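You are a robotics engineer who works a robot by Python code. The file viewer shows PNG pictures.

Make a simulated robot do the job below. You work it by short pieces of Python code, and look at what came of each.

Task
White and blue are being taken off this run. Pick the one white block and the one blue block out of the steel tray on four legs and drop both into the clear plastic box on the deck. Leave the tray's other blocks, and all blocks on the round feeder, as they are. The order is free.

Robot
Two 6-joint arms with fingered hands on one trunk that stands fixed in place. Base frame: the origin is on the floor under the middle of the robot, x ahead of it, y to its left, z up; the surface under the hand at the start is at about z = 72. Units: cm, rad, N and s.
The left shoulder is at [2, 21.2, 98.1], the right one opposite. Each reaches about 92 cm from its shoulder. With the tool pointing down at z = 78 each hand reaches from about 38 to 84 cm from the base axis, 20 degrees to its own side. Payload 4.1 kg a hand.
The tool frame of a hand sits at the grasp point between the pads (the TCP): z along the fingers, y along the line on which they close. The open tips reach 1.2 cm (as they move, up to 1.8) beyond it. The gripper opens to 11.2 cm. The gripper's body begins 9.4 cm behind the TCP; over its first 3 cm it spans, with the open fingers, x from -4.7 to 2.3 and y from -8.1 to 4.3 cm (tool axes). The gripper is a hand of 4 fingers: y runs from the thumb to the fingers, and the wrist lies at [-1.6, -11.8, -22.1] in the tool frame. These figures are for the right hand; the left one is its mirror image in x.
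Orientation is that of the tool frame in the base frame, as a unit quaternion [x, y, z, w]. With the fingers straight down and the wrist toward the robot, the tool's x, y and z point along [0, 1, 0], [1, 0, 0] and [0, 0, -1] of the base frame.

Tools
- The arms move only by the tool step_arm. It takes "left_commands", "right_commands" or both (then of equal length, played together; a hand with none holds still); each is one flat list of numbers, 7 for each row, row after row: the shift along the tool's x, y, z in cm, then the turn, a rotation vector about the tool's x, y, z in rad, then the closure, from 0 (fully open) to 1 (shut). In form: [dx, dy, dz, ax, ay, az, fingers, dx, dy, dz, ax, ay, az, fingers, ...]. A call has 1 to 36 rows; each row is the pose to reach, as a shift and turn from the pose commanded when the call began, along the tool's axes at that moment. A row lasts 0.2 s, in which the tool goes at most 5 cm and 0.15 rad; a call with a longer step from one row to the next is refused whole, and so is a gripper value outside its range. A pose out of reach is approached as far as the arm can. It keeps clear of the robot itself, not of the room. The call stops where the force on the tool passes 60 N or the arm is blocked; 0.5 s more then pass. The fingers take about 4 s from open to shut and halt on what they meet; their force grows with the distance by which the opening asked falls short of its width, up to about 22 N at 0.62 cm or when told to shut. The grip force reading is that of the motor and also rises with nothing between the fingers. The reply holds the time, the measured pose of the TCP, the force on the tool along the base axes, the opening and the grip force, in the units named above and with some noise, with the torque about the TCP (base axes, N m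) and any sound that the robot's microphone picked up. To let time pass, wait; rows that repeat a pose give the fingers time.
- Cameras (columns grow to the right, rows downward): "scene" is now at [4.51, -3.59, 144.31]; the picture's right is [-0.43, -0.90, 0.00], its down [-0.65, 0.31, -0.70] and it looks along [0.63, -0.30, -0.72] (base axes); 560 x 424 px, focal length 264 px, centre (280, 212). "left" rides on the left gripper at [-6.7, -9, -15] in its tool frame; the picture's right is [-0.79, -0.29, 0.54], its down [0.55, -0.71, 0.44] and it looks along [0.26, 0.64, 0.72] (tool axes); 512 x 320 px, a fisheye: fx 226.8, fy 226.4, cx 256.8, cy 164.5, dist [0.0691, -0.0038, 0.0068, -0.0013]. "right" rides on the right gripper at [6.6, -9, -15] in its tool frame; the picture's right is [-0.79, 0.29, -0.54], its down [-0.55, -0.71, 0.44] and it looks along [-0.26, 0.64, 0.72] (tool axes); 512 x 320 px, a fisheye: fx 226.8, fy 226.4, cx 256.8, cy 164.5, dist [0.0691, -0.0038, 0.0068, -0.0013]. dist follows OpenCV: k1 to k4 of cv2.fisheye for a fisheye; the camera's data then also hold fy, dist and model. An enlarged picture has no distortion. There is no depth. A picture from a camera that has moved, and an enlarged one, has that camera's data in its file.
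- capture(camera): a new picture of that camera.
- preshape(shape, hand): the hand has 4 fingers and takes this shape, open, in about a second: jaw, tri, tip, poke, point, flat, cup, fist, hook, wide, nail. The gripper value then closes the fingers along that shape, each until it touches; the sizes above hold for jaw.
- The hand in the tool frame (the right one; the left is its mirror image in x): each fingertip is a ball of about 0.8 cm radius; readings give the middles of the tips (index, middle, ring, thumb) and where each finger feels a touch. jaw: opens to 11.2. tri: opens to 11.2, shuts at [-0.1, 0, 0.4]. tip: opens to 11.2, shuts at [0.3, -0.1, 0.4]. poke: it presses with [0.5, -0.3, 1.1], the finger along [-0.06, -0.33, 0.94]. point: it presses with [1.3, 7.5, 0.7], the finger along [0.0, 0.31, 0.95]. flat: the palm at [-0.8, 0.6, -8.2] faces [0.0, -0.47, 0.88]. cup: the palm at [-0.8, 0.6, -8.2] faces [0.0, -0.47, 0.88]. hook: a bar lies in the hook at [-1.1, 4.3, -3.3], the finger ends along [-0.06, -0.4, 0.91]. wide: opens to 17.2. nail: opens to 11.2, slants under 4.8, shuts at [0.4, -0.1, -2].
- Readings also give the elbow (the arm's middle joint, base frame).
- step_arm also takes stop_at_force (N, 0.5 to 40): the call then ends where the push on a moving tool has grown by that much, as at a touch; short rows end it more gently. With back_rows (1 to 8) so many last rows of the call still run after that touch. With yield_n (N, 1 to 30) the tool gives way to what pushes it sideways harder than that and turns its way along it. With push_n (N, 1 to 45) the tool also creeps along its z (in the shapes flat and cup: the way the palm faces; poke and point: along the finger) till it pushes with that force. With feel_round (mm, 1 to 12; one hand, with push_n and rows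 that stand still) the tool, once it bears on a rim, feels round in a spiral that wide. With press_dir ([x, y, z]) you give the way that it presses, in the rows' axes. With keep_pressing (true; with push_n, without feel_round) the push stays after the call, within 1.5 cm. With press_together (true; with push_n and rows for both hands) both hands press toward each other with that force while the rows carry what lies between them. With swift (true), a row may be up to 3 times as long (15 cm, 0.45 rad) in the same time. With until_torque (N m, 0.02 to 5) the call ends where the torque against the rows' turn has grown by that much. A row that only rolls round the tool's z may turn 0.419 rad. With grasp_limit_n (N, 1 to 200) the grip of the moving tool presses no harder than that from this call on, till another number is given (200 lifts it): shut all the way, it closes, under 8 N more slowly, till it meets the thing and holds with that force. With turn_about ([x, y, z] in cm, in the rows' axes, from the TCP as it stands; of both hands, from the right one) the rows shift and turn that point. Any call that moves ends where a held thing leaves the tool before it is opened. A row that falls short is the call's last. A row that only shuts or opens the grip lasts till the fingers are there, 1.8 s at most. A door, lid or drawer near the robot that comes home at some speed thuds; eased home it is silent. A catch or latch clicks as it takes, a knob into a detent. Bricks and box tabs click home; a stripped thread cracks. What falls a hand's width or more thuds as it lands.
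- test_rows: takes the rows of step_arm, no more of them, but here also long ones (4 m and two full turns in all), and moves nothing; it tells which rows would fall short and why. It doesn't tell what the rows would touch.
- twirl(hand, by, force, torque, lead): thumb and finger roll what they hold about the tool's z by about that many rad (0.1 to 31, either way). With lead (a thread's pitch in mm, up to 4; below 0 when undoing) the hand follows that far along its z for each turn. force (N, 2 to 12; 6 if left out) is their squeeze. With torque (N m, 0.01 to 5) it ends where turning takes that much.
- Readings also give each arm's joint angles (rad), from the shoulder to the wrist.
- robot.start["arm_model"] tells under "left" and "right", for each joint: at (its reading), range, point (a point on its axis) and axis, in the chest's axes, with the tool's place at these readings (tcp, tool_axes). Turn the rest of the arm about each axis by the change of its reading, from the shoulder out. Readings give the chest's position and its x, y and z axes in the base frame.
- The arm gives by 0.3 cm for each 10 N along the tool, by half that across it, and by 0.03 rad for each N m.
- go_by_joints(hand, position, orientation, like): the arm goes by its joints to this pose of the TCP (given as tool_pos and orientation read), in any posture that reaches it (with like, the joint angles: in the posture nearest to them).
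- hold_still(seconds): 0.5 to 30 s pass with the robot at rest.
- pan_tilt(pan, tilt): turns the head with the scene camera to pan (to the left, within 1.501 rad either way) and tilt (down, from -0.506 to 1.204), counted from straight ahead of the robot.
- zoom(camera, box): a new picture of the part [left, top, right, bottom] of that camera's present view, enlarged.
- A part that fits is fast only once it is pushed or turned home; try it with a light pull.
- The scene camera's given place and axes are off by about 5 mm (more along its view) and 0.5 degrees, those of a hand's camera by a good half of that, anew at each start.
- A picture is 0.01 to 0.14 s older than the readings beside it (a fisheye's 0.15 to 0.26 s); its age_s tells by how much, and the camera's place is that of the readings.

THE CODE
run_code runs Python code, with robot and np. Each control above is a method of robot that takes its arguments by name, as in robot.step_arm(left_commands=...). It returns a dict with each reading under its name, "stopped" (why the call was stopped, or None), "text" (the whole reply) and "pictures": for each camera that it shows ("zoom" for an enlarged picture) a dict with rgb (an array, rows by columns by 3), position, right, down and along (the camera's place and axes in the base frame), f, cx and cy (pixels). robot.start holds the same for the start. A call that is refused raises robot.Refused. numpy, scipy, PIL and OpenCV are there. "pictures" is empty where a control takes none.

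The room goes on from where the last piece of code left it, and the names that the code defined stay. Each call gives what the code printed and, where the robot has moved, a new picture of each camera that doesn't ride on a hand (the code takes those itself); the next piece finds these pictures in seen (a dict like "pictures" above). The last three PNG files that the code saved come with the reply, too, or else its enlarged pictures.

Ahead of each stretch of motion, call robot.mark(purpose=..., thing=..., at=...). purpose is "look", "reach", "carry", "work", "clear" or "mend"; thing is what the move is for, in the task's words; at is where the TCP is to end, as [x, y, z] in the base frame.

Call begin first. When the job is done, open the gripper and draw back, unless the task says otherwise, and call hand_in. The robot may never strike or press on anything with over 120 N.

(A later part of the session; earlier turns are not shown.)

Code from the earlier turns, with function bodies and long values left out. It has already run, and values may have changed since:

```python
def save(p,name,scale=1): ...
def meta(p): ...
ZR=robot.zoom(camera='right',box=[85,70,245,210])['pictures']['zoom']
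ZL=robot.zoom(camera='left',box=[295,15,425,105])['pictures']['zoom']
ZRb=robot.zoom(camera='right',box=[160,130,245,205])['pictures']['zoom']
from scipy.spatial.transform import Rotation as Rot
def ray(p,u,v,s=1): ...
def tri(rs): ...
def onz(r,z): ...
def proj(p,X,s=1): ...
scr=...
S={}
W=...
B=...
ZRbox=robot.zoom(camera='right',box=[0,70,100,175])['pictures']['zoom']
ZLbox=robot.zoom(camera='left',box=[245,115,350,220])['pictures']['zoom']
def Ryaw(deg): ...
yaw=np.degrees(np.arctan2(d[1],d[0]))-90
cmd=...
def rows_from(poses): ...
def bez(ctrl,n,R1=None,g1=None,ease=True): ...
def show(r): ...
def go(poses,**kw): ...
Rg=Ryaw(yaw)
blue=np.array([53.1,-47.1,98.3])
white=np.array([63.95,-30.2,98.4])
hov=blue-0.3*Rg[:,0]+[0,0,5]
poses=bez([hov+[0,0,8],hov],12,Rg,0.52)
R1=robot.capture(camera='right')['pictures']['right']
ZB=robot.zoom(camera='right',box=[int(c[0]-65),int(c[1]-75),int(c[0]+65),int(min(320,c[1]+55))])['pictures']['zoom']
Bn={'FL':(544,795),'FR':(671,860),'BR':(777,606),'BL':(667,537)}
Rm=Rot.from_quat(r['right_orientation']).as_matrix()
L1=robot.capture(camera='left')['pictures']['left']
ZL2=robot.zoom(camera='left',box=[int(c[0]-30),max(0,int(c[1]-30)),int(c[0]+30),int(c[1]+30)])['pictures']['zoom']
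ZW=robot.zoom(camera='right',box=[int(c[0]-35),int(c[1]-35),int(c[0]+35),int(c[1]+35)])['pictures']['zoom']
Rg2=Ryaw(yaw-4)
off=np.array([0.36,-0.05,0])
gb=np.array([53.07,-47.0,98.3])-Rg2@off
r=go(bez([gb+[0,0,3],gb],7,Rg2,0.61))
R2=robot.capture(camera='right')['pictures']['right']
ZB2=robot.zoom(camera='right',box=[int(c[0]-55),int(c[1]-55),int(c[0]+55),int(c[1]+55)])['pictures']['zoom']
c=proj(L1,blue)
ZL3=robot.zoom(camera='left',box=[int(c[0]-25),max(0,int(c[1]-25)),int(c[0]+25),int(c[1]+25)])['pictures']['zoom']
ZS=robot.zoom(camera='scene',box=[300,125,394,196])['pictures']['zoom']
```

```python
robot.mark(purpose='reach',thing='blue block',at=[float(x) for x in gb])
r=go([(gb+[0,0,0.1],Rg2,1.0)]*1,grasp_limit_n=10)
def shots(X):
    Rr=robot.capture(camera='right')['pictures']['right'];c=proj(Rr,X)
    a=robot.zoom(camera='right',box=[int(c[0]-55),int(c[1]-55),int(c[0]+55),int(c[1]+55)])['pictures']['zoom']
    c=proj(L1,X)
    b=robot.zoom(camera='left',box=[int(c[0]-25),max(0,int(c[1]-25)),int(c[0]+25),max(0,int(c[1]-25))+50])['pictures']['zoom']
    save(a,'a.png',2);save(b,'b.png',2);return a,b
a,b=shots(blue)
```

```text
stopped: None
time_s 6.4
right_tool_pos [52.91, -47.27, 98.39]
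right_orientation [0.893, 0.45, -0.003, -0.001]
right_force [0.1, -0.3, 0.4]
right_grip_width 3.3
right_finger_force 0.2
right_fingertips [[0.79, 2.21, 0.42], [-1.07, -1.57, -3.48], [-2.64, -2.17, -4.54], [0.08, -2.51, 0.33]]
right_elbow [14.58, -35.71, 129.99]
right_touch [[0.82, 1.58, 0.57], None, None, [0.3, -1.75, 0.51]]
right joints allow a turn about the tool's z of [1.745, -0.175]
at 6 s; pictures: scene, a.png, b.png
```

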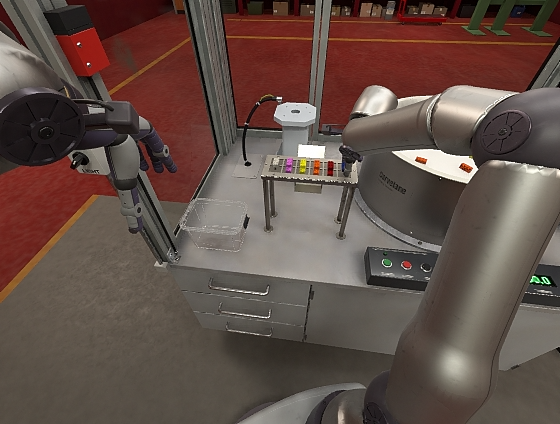

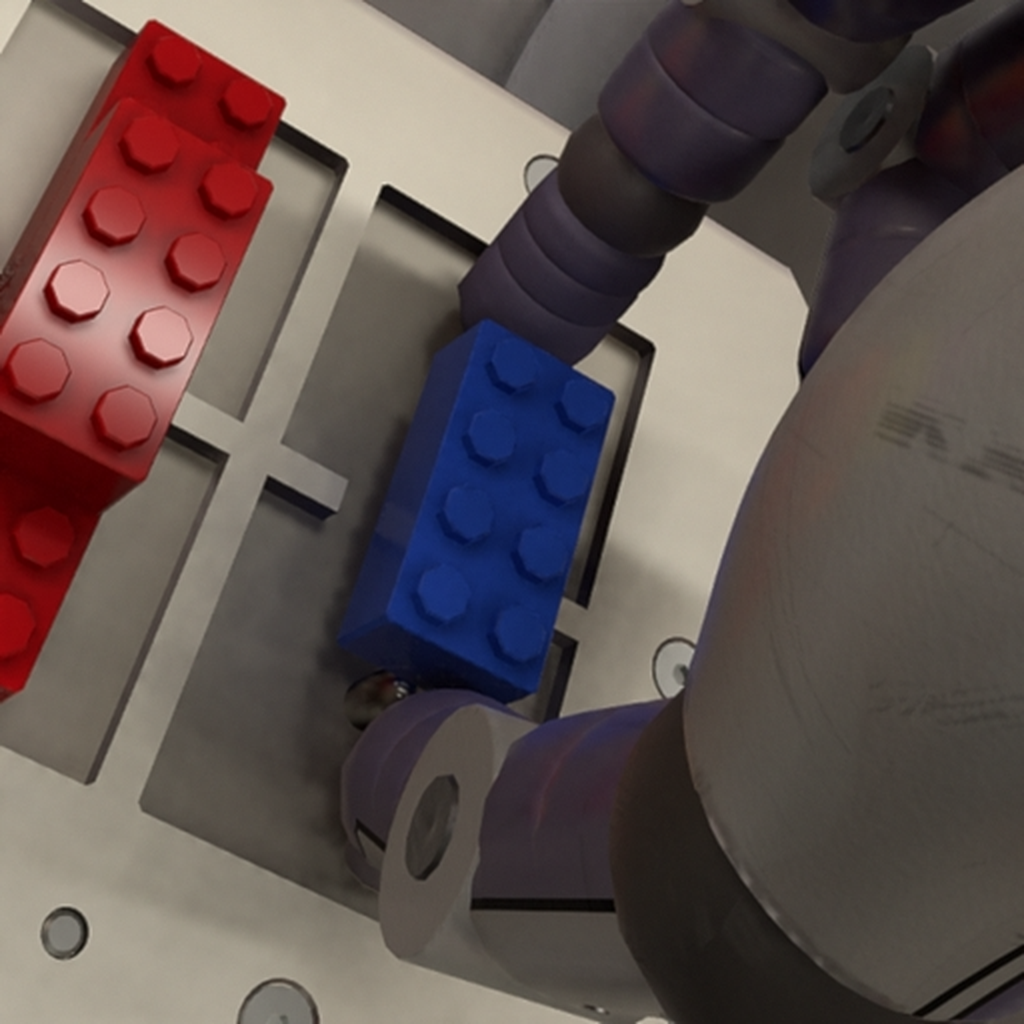

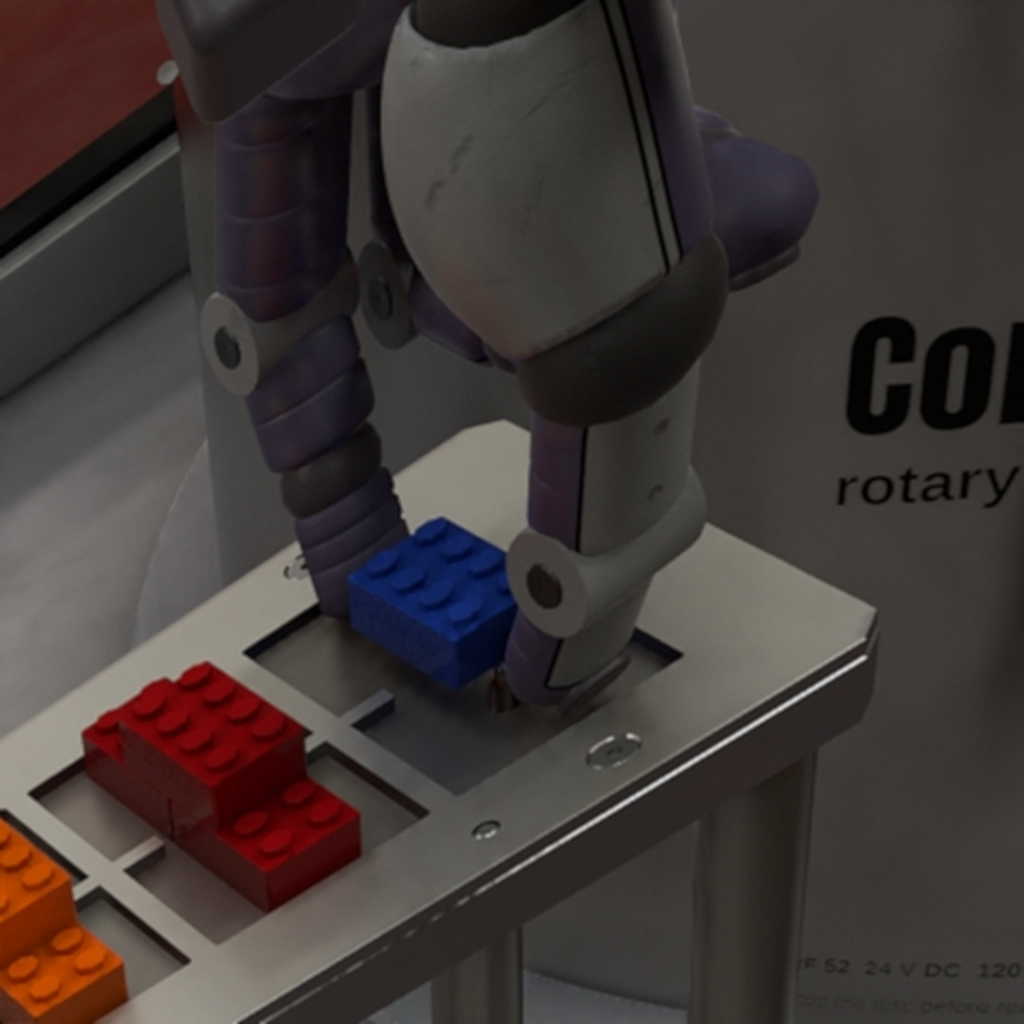

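```python
p0=cmd['p'].copy()
robot.mark(purpose='carry',thing='blue block',at=[float(x) for x in p0+[0,0,3.5]])
r=go([(p0+[0,0,h],Rg2,1.0) for h in (0,0.05,0.3,0.8,1.5,2.5,3.5)])
a,b=shots(blue+[0,0,2.5])
```

```text
stopped: None
time_s 8.2
right_tool_pos [52.72, -47.33, 102.09]
right_orientation [0.893, 0.45, -0.003, -0.001]
right_force [-0.2, -0.6, 0.7]
right_grip_width 3.05
right_finger_force 4.2
right_fingertips [[0.78, 1.96, 0.38], [-1.13, -2.09, -4.99], [-2.78, -2.32, -5.99], [-0.01, -2.28, 0.36]]
right_elbow [14.0, -35.18, 130.71]
right_touch [[0.69, 1.44, 0.43], None, None, [0.12, -1.67, 0.34]]
right joints allow a turn about the tool's z of [1.745, -0.349]
at 8 s; pictures: scene, a.png, b.png
```

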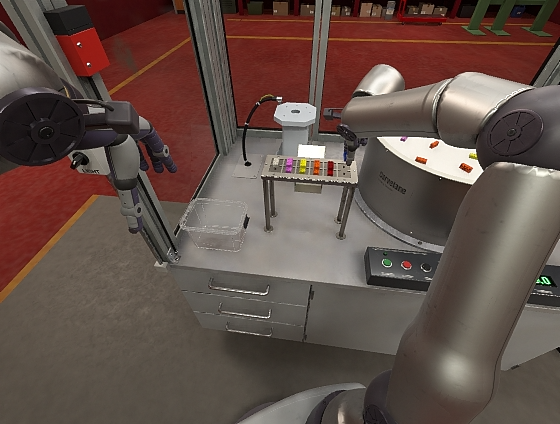

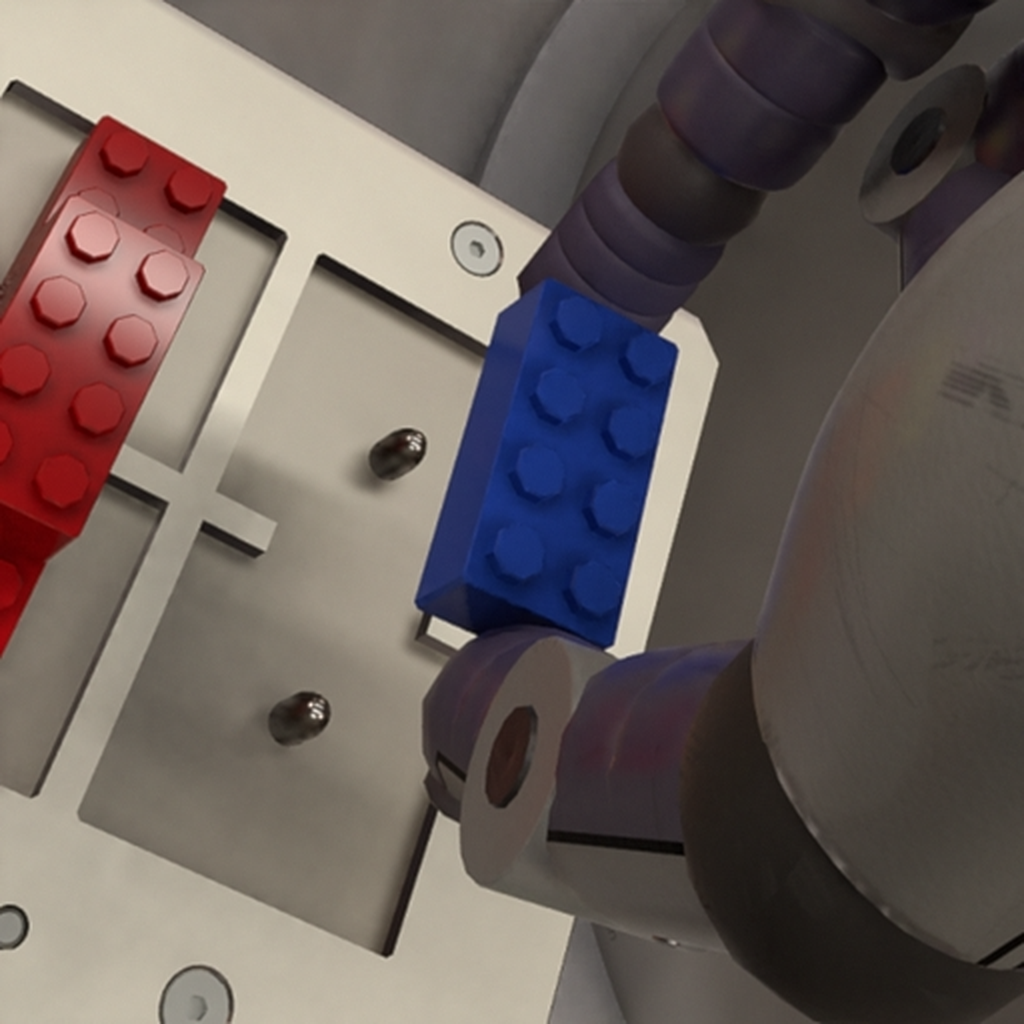

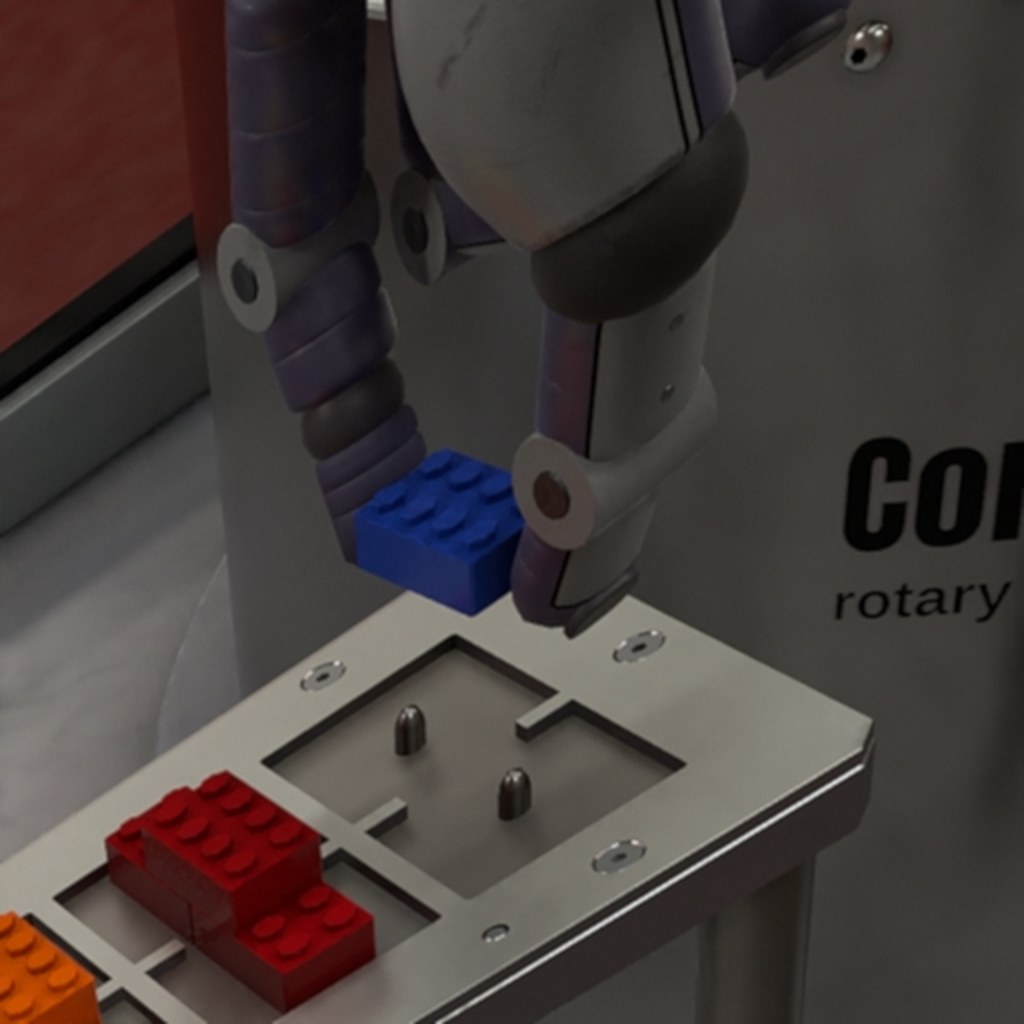

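```python
u=Rg[:,1];v=Rg[:,0]
for name,P,pp in [('L',ZLbox,{'back':(380,325),'front':(500,640),'left':(175,620),'right':(700,345)}),
                  ('R',ZRbox,{'back':(740,466),'front':(350,583),'left':(340,365),'right':(765,660)})]:
    q={k:onz(ray(P,*uv,2),83.6) for k,uv in pp.items()}
    cu=(q['back']@u+q['front']@u)/2;cv=(q['left']@v+q['right']@v)/2
    print(name,'depth',(q['back']-q['front'])@u,'width',(q['left']-q['right'])@v,'centre',cu*u+cv*v)
boxp=np.array([65.6,-9.5,81.5]);Rb=Ryaw(0)
poses=bez([[54,-44,108],[65.6,-10,110],[65.6,-9.5,103],boxp],22,Rb,1.0)
for P,_,_ in poses: print(P, round((P-S['L'])@v,1))
print(robot.test_rows(right_commands=rows_from(poses))['text'])
```

```text
L depth 12.25358562569943 width 17.917196364602766 centre [65.75 -9.06  0.  ]
R depth 12.239628099687213 width 17.66386375410598 centre [65.5  -9.37  0.  ]
[ 52.95 -47.16 102.15] -23.1
[ 53.15 -46.57 102.78] -22.5
[ 53.54 -45.41 103.57] -21.3
[ 54.13 -43.67 104.38] -19.5
[ 54.9  -41.39 105.11] -17.2
[ 55.83 -38.65 105.75] -14.4
[ 56.89 -35.51 106.23] -11.2
[ 58.07 -32.04 106.52] -7.6
[ 59.33 -28.32 106.55] -3.8
[ 60.63 -24.46 106.24] 0.2
[ 61.94 -20.58 105.43] 4.1
[ 63.18 -16.88 103.94] 7.9
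[ 64.22 -13.75 101.55] 11.1
[ 64.94 -11.58  98.38] 13.3
[ 65.32 -10.4   94.92] 14.5
[65.5  -9.85 91.62] 15.1
[65.57 -9.62 88.67] 15.3
[65.59 -9.53 86.16] 15.4
[65.6  -9.51 84.15] 15.4
[65.6  -9.5  82.69] 15.4
[65.6 -9.5 81.8] 15.4
[65.6 -9.5 81.5] 15.4
every row is in reach
right fingertips at the last pose, as now bent (base frame): [[67.6, -8.7, 81.1], [63.4, -10.6, 86.5], [63.2, -12.3, 87.5], [63.2, -9.5, 81.2]]
at 8 s; pictures: scene
```

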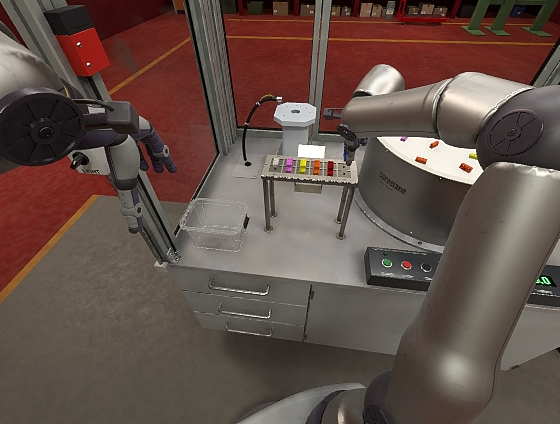

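```python
boxp=np.array([65.6,-9.6,81.0]);Rb=Ryaw(-8)
poses=bez([[54,-44,108],[65.6,-10,109],[65.6,-9.6,102],boxp],22,Rb,1.0)
t=robot.test_rows(right_commands=rows_from(poses))['text'];print(t)
if t.startswith('every row'):
    robot.mark(purpose='carry',thing='blue block',at=[float(x) for x in boxp])
    r=go(poses)
    save(robot.capture(camera='right')['pictures']['right'],'a.png',2)
    save(robot.capture(camera='left')['pictures']['left'],'b.png',2)
```

```text
every row is in reach
right fingertips at the last pose, as now bent (base frame): [[67.7, -9.1, 80.6], [63.3, -10.4, 86.0], [62.9, -12.0, 87.0], [63.2, -9.3, 80.7]]
stopped: None
time_s 12.9
right_tool_pos [65.54, -9.68, 81.16]
right_orientation [0.755, 0.656, 0.001, -0.003]
right_force [-0.8, 1.0, 0.5]
right_grip_width 3.03
right_finger_force 4.5
right_fingertips [[0.78, 1.96, 0.38], [-1.13, -1.92, -5.03], [-2.78, -2.32, -5.99], [-0.01, -2.28, 0.36]]
right_elbow [32.5, -22.25, 119.83]
right_touch [[0.7, 1.51, 0.43], None, None, [0.07, -1.74, 0.35]]
right joints allow a turn about the tool's z of [1.396, -0.524]
at 13 s; pictures: scene, a.png, b.png
```

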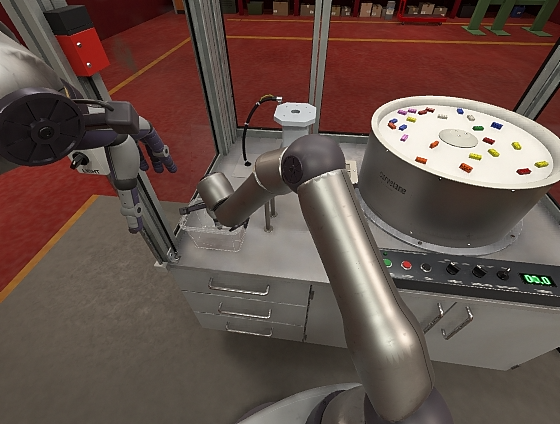

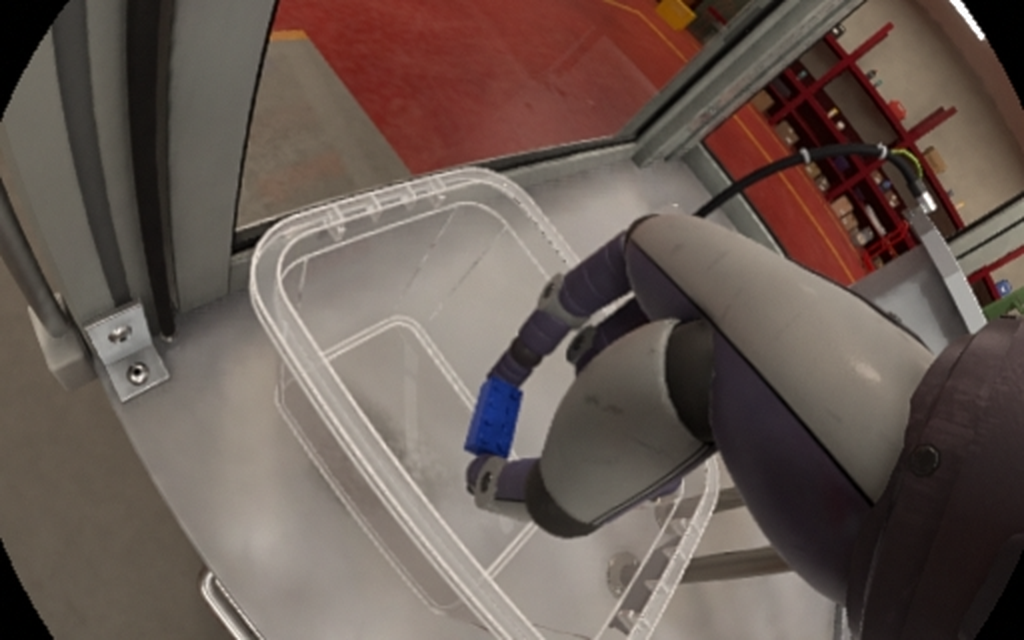

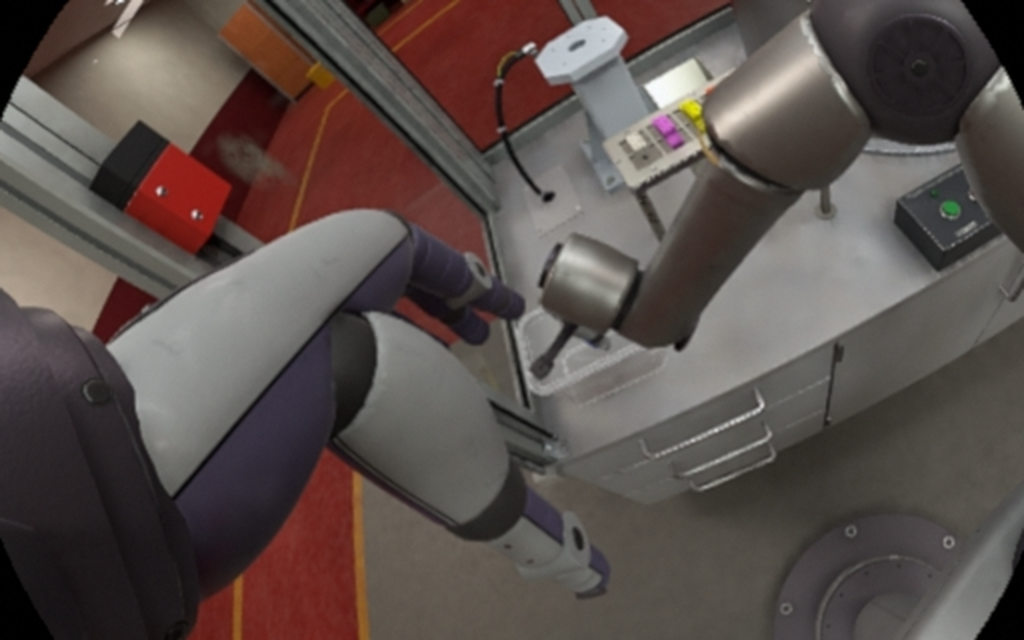

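```python
robot.mark(purpose='clear',thing='blue block',at=[float(x) for x in boxp])
r=go([(boxp,Rb,0.56)])
save(robot.capture(camera='right')['pictures']['right'],'a.png',2)
Wn={'FL':(461,741),'FR':(658,858),'BR':(995,682),'BL':(823,577)}
Ps=[]
for k in W:
    rs=[ray(ZW,*Wn[k],2.5),ray(ZR,*W[k][1],2.5),ray(ZL,*W[k][2],2.5)]
    print(k,*tri(rs),tri(rs[:2]));Ps.append(tri(rs[:2])[0])
print(np.mean(Ps,0), np.array([53.07,-47.0,98.2])+20*v)
```

```text
stopped: None
time_s 14.5
right_tool_pos [65.54, -9.68, 81.2]
right_orientation [0.755, 0.656, 0.001, -0.003]
right_force [0.4, 0.6, -0.4]
right_grip_width 4.91
right_finger_force 0.1
right_fingertips [[0.89, 3.17, 0.51], [-1.16, -1.64, -3.65], [-2.8, -2.16, -4.58], [0.0, -3.37, 0.31]]
right_elbow [32.5, -22.25, 119.83]
left_mean force [-0.02, -0.1, 0.08]
right_mean force [0.17, 0.07, 0.09]
right joints allow a turn about the tool's z of [1.396, -0.524]
FL [ 63.12 -28.6   98.44] [0.06 0.1  0.1 ] (array([ 62.83, -28.7 ,  98.73]), array([0.04, 0.04]))
FR [ 62.22 -29.86  98.39] [0.01 0.06 0.06] (array([ 62.17, -29.88,  98.41]), array([0.03, 0.03]))
BR [ 64.91 -31.63  98.35] [0.07 0.08 0.02] (array([ 64.42, -31.73,  98.92]), array([0.04, 0.04]))
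BL [ 65.75 -30.32  98.43] [0.08 0.11 0.08] (array([ 65.16, -30.46,  99.03]), array([0.04, 0.04]))
[ 63.65 -30.19  98.77] [ 63.89 -30.18  98.2 ]
at 15 s; pictures: scene, a.png
```

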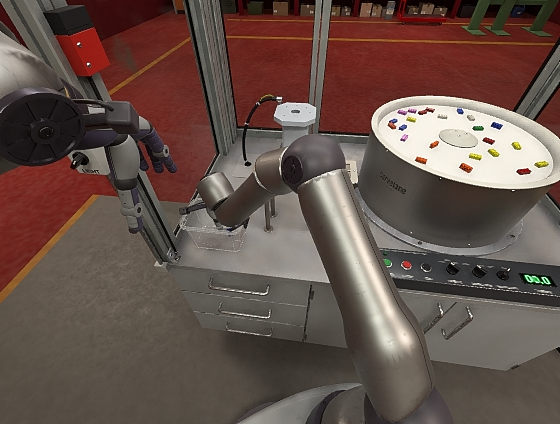

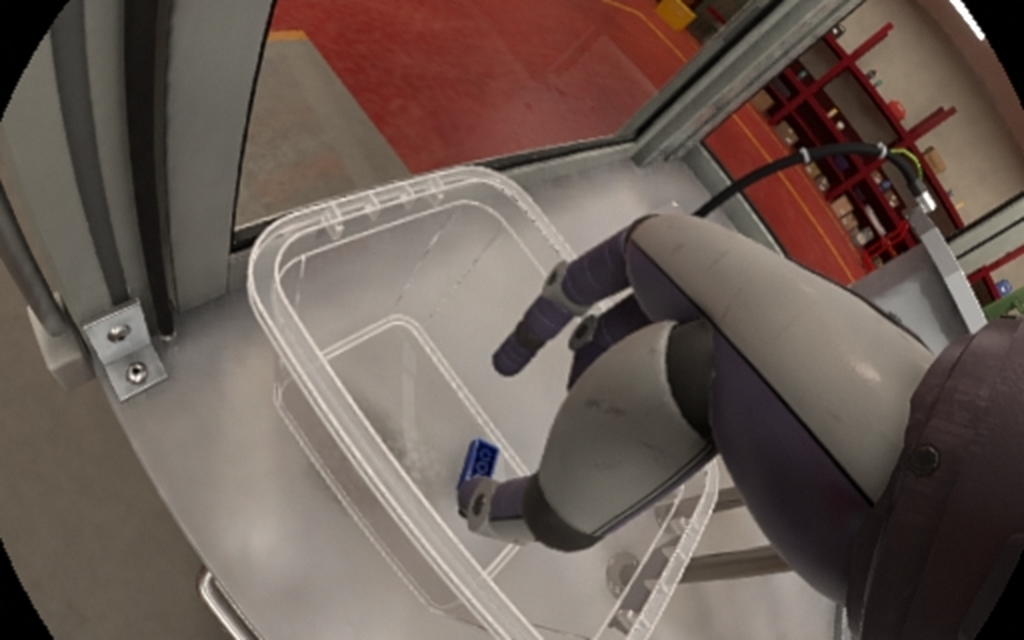

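```python
white=np.array([63.97,-30.13,98.3])
gw=np.array([63.97,-30.13,98.45])-Rg2@off
hw=gw+[0,0,3.5]
poses=bez([[65.6,-9.6,100],[65.3,-12,107],hw+[0,2,6],hw],16,Rg2,0.56)
for P,_,_ in poses: print(P, round((P-S['L'])@v,1))
t=robot.test_rows(right_commands=rows_from(poses))['text'];print(t)
ok=all(P[2]>100.5 for P,_,_ in poses if (P-S['L'])@v<9)
if t.startswith('every row') and ok:
    robot.mark(purpose='reach',thing='white block',at=[float(x) for x in hw])
    r=go(poses)
    a,b=shots(white+[0,0,1])
```

```text
[65.6  -9.6  81.39] 15.3
[65.6  -9.61 82.53] 15.3
[65.6  -9.64 84.39] 15.3
[65.59 -9.73 86.89] 15.2
[65.56 -9.96 89.93] 15.0
[ 65.51 -10.46  93.38] 14.6
[ 65.41 -11.47  97.01] 13.7
[ 65.23 -13.28 100.48] 12.1
[ 64.97 -16.04 103.23] 9.6
[ 64.66 -19.41 104.86] 6.6
[ 64.36 -22.82 105.43] 3.6
[ 64.11 -25.84 105.19] 0.9
[ 63.92 -28.19 104.37] -1.2
[ 63.83 -29.67 103.25] -2.5
[ 63.8  -30.31 102.31] -3.0
[ 63.79 -30.45 101.95] -3.2
every row is in reach
right fingertips at the last pose, as now bent (base frame): [[66.8, -31.6, 101.5], [61.8, -30.4, 105.6], [60.3, -31.3, 106.6], [61.1, -28.5, 101.7]]
stopped: None
time_s 18.0
right_tool_pos [63.68, -30.38, 101.96]
right_orientation [0.894, 0.449, 0.0, 0.0]
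right_force [-0.5, 0.0, -0.9]
right_grip_width 4.92
right_finger_force 0.1
right_fingertips [[0.89, 3.17, 0.51], [-1.11, -1.6, -3.47], [-2.69, -2.16, -4.44], [0.0, -3.37, 0.31]]
right_elbow [23.99, -27.77, 127.49]
right joints allow a turn about the tool's z of [1.047, -1.571]
at 18 s; pictures: scene, a.png, b.png
```

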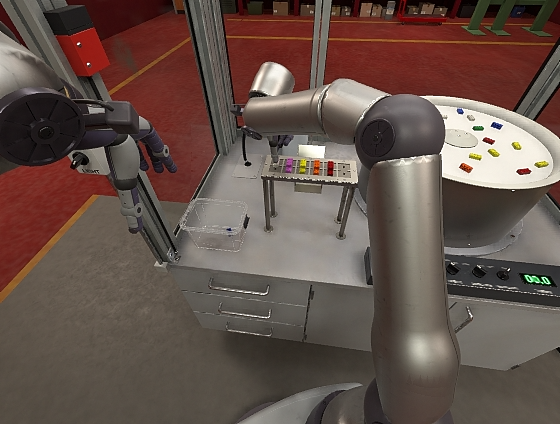

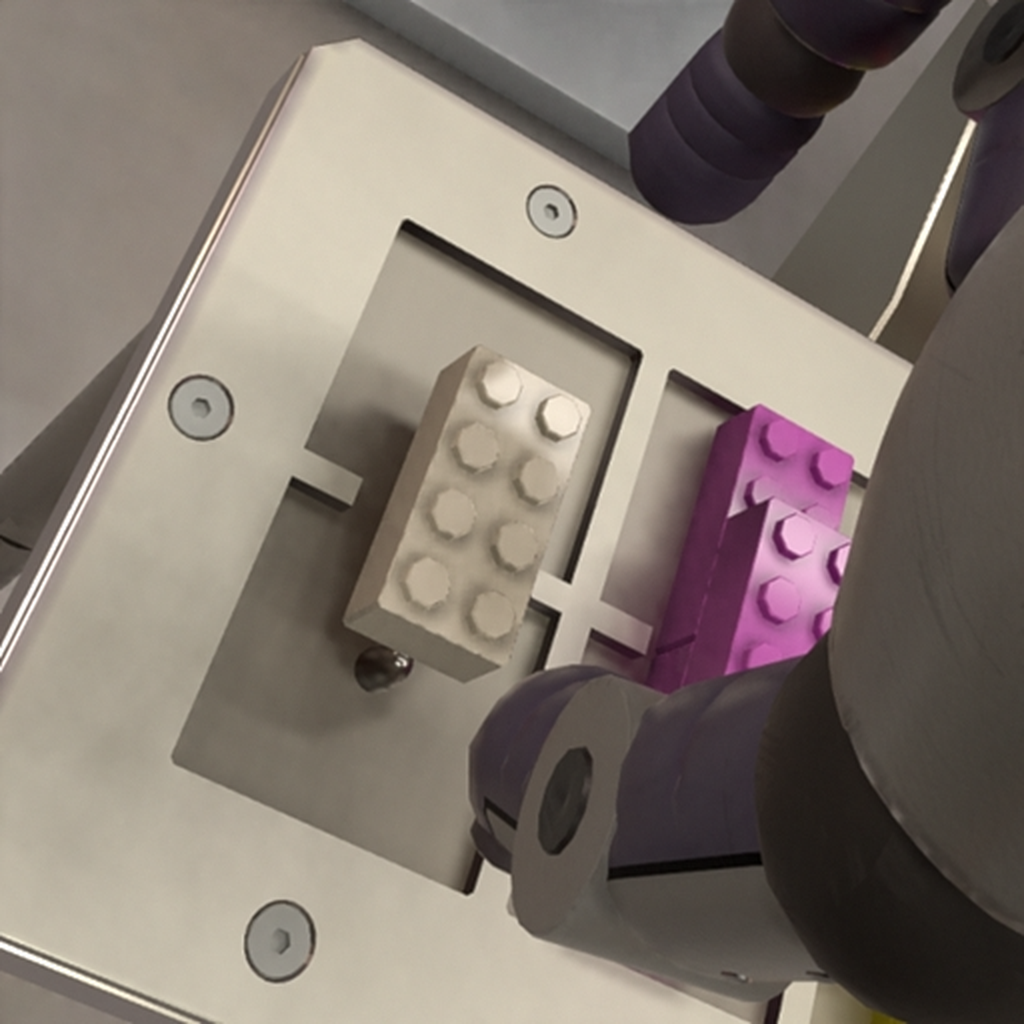

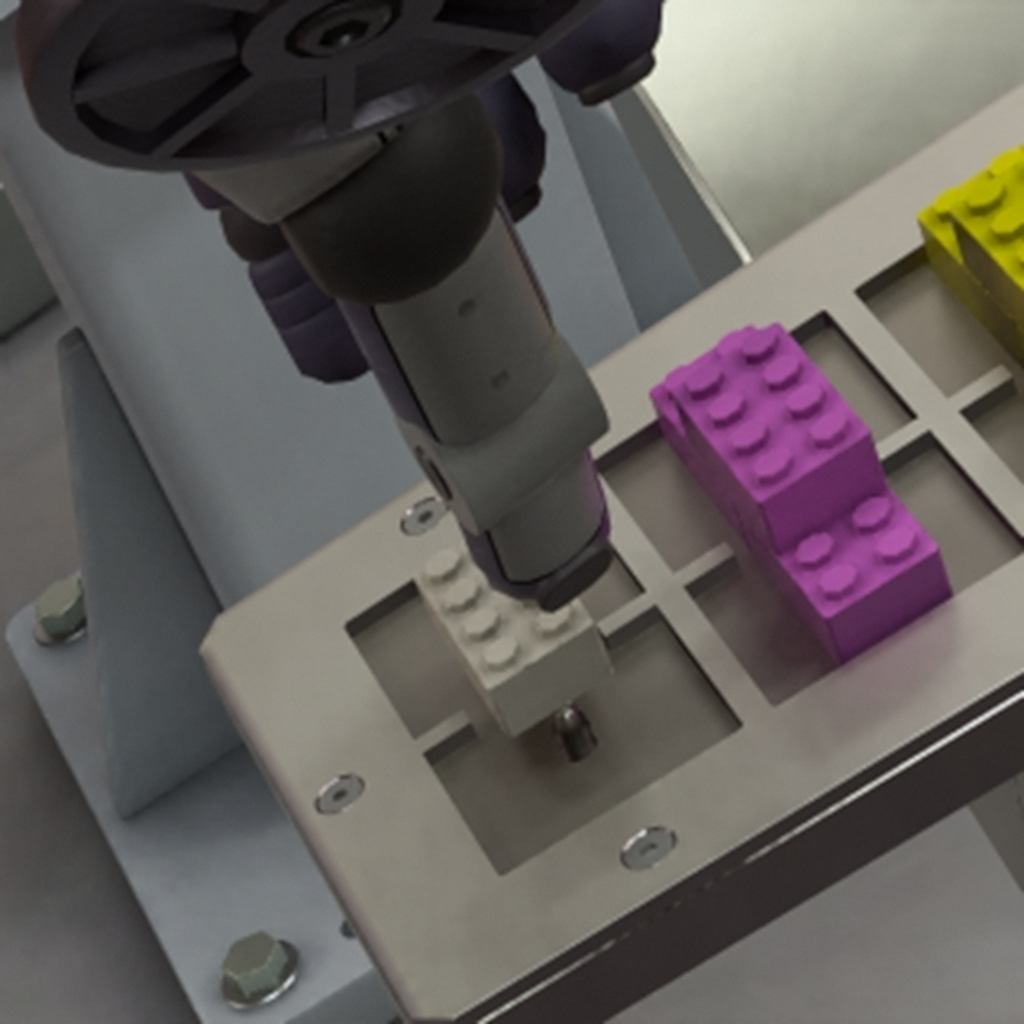

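```python
Wa={'FL':(378,604),'FR':(505,668),'BR':(593,405),'BL':(479,343)}
Ps=[]
for k in W:
    X,e=tri([ray(a,*Wa[k],2),ray(ZW,*Wn[k],2.5),ray(ZR,*W[k][1],2.5)]);Ps.append(X);print(k,X,e)
wc=np.mean(Ps,0);print(wc,np.mean([onz(ray(a,*Wa[k],2),98.22) for k in Wa],0))
if np.linalg.norm(wc-white)<0.4:
    gw=np.array([wc[0],wc[1],98.42])-Rg2@np.array([0.4,-0.08,0])
    robot.mark(purpose='reach',thing='white block',at=[float(x) for x in gw])
    r=go(bez([gw+[0,0,2],gw],6,Rg2,0.61))
    a,b=shots(white)
```

```text
FL [ 63.09 -28.59  98.38] [0.05 0.05 0.08]
FR [ 62.21 -29.86  98.35] [0.01 0.03 0.03]
BR [ 64.86 -31.64  98.4 ] [0.04 0.06 0.08]
BL [ 65.69 -30.32  98.43] [0.03 0.07 0.1 ]
[ 63.96 -30.1   98.39] [ 63.98 -30.16  98.22]
stopped: None
time_s 19.4
right_tool_pos [63.75, -30.39, 98.64]
right_orientation [0.894, 0.449, 0.001, 0.0]
right_force [-0.2, 0.3, 4.0]
right_grip_width 4.45
right_finger_force 0.0
right_fingertips [[0.89, 2.93, 0.4], [-1.11, -1.6, -3.47], [-2.67, -2.03, -4.49], [0.04, -3.05, 0.4]]
right_elbow [24.63, -28.28, 126.97]
right_touch [None, None, None, [0.39, -3.51, 1.43]]
right joints allow a turn about the tool's z of [1.047, -0.524]
at 19 s; pictures: scene, a.png, b.png
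```

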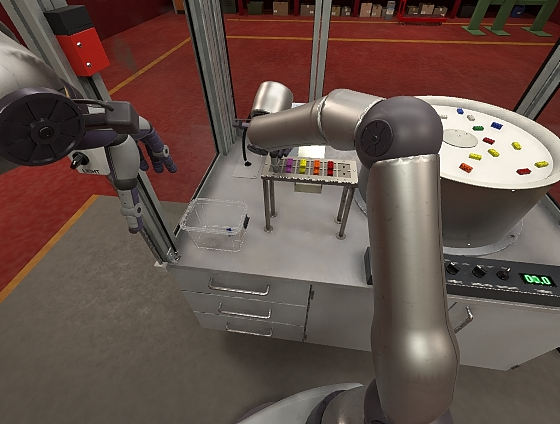

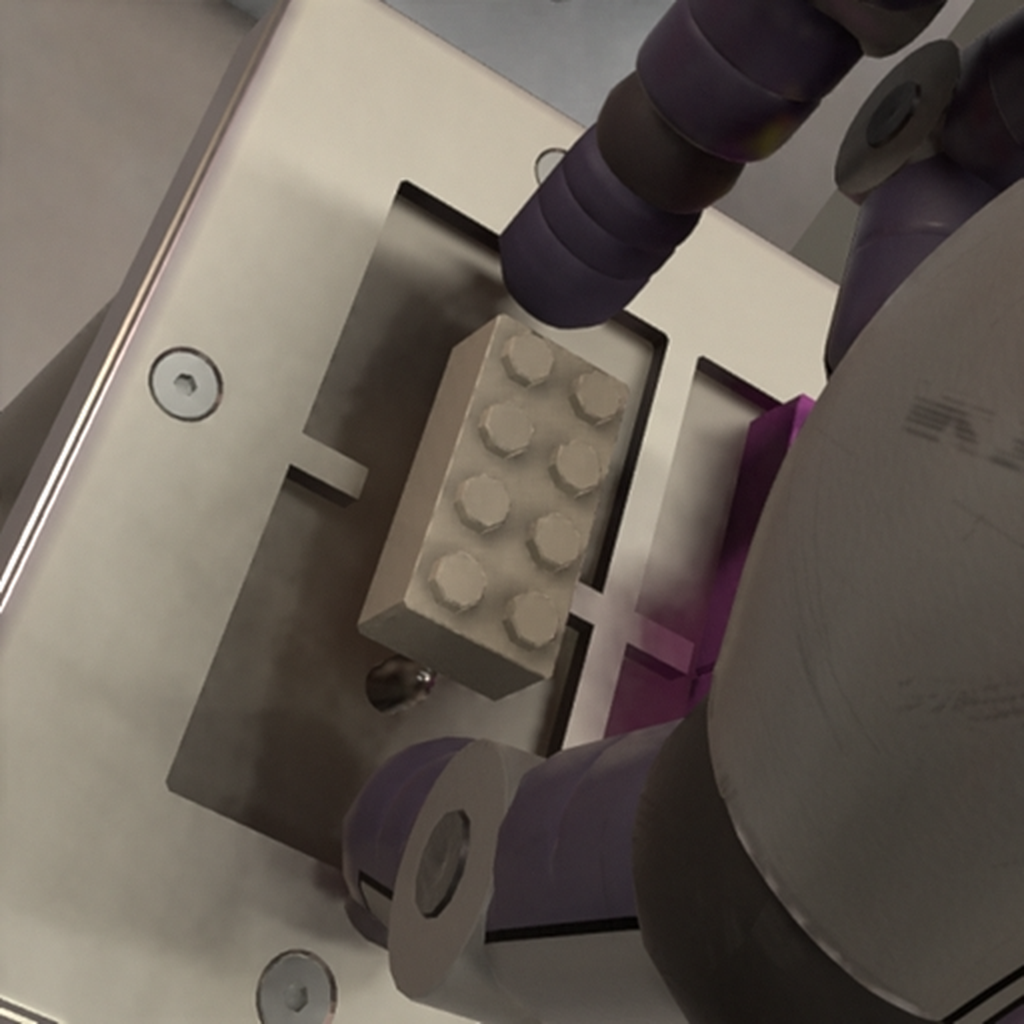

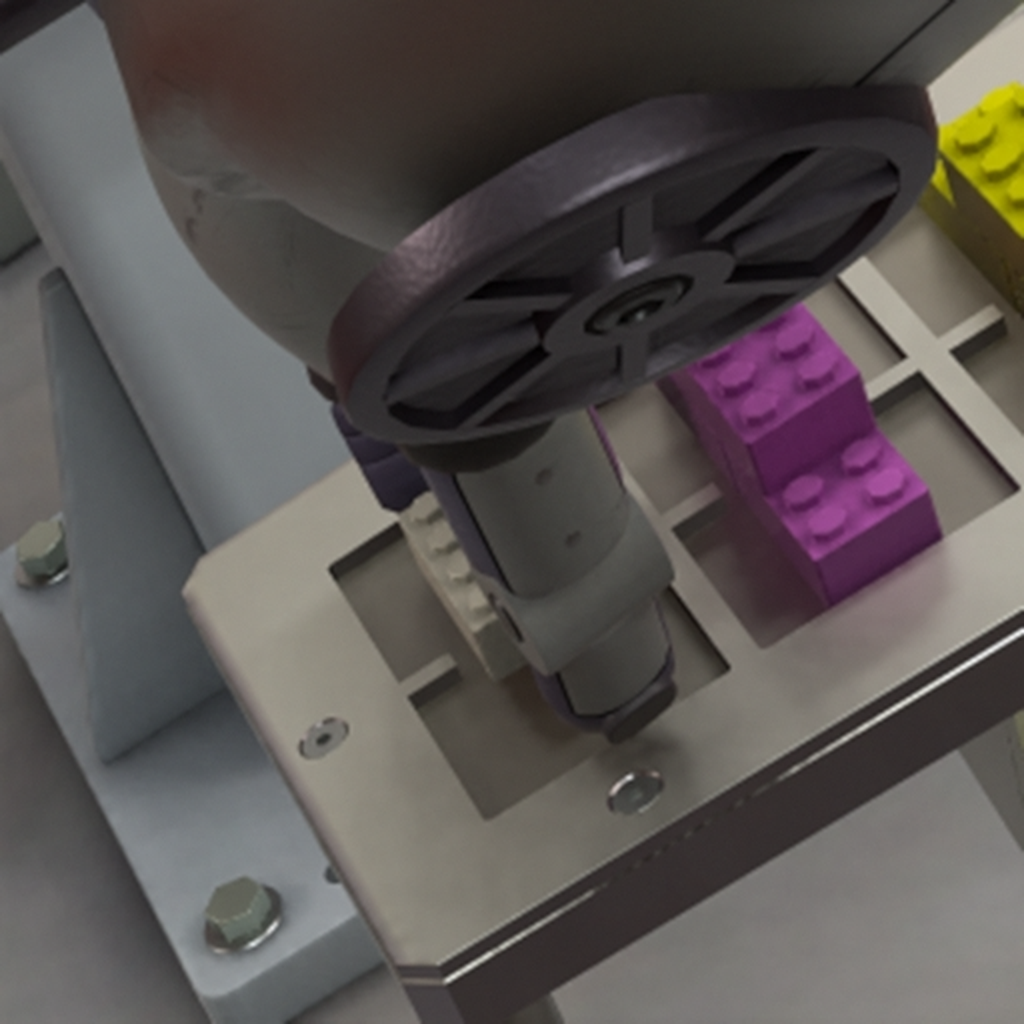

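```python
p0=gw+[0,0,0.13]
robot.mark(purpose='reach',thing='white block',at=[float(x) for x in p0])
r=go([(p0,Rg2,1.0)],grasp_limit_n=10)
tc=r.get('right_touch')
if tc and tc[0] and tc[3] and 2.8<r['right_grip_width']<3.5:
    robot.mark(purpose='carry',thing='white block',at=[float(x) for x in p0+[0,0,3.5]])
    r=go([(p0+[0,0,h],Rg2,1.0) for h in (0,0.05,0.3,0.8,1.5,2.5,3.5)])
a,b=shots(cmd['p'])
```

```text
stopped: None
time_s 20.1
right_tool_pos [63.8, -30.37, 98.71]
right_orientation [0.894, 0.449, 0.0, 0.0]
right_force [0.4, -0.5, -0.5]
right_grip_width 3.47
right_finger_force 0.0
right_fingertips [[0.78, 2.3, 0.44], [-1.11, -1.6, -3.47], [-2.67, -2.03, -4.49], [0.03, -2.52, 0.26]]
right_elbow [24.38, -28.4, 127.07]
right joints allow a turn about the tool's z of [1.047, -0.524]
at 20 s; pictures: scene, a.png, b.png
```

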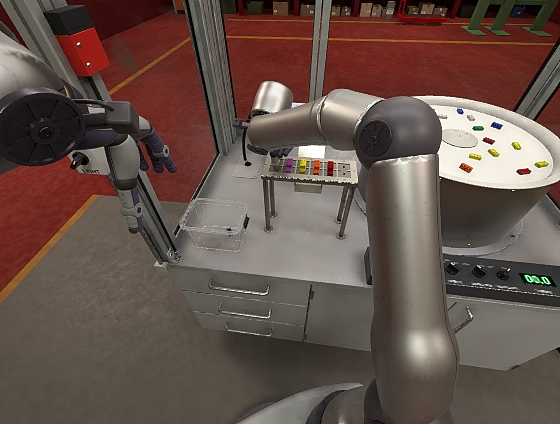

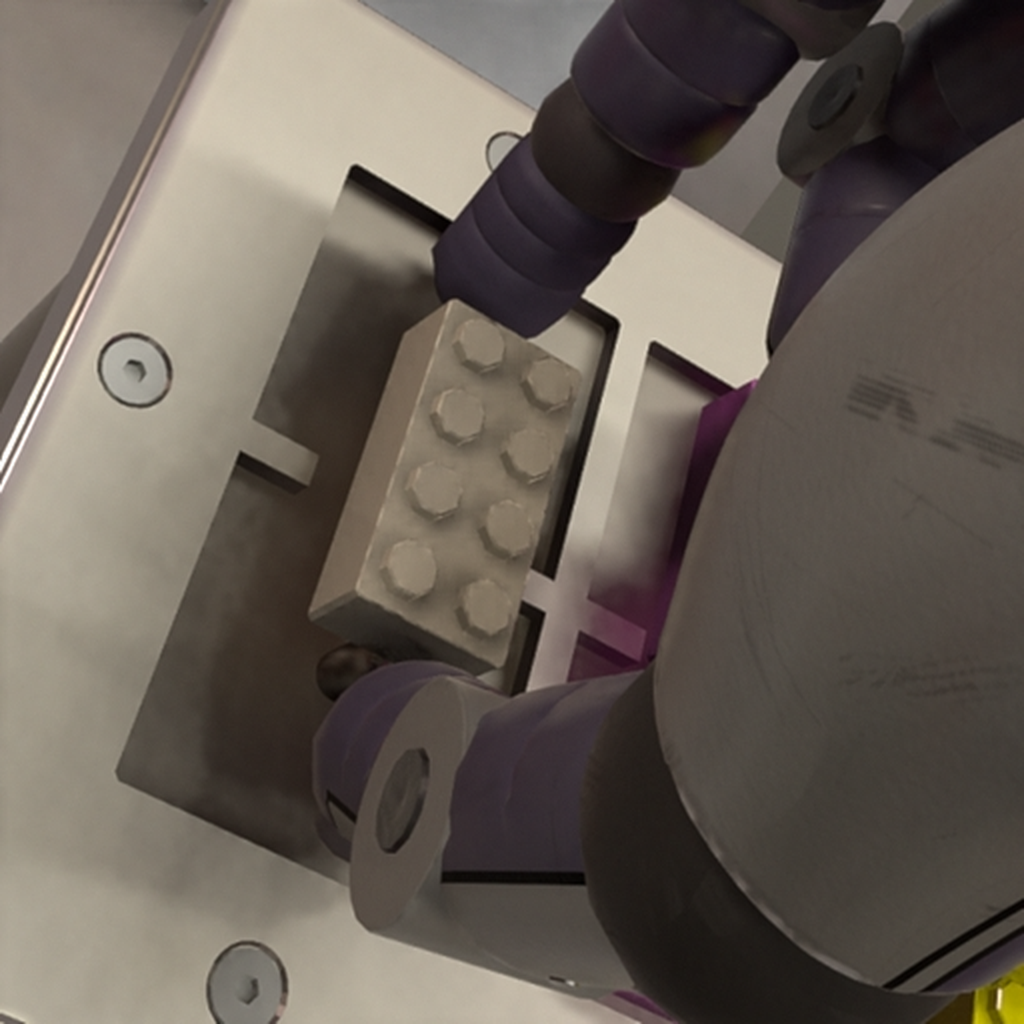

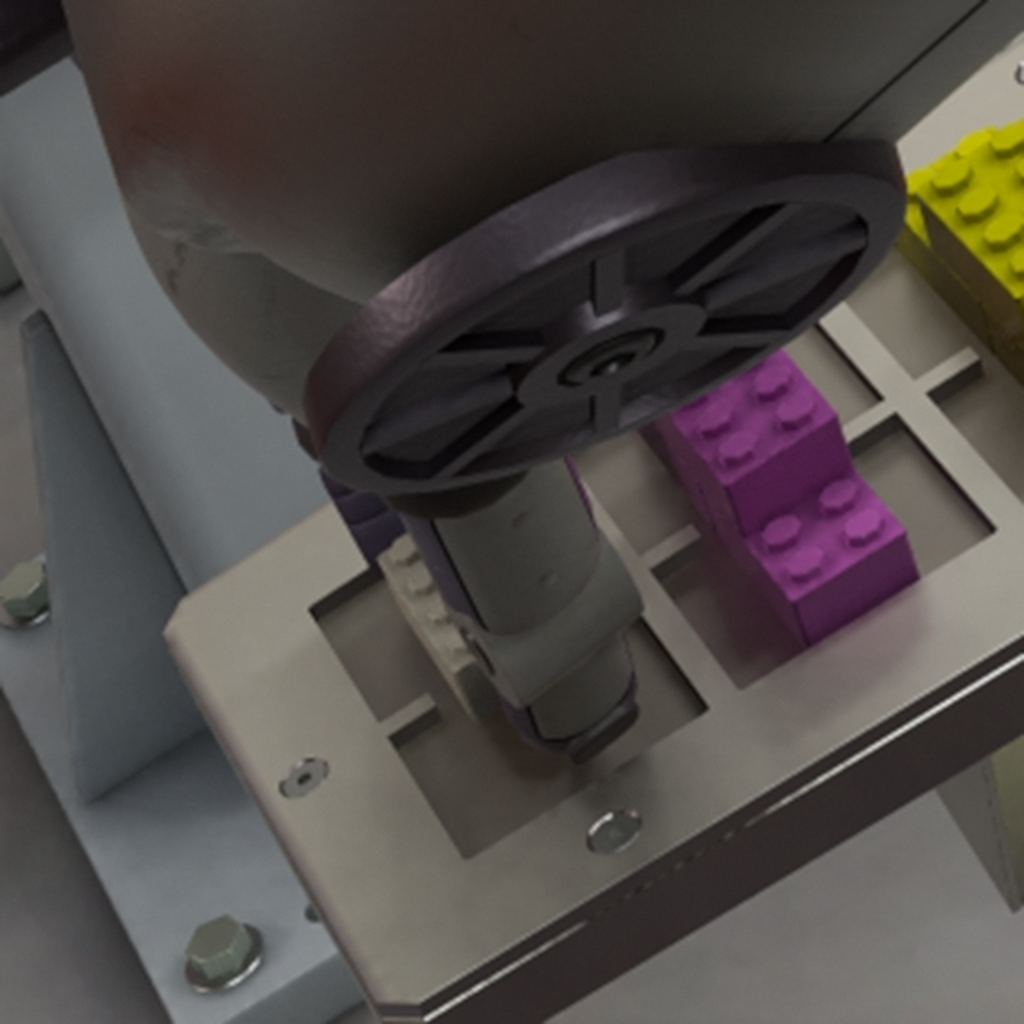

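```python
robot.mark(purpose='carry',thing='white block',at=[float(x) for x in p0+[0,0,3.5]])
r=go([(p0+[0,0,h],Rg2,1.0) for h in (0,0.05,0.3,0.8,1.5,2.5,3.5)])
a,b=shots(cmd['p'])
```

```text
stopped: None
time_s 21.9
right_tool_pos [63.69, -30.47, 102.08]
right_orientation [0.894, 0.449, 0.001, 0.0]
right_force [0.0, 0.2, -0.5]
right_grip_width 2.89
right_finger_force 9.6
right_fingertips [[0.88, 1.96, 0.35], [-1.07, -2.0, -5.43], [-2.67, -2.35, -6.34], [-0.09, -2.2, 0.25]]
right_elbow [23.74, -27.92, 127.41]
right_touch [[0.67, 1.45, 0.43], None, None, [0.01, -1.68, 0.29]]
right joints allow a turn about the tool's z of [1.047, -1.571]
at 22 s; pictures: scene, a.png, b.png
```

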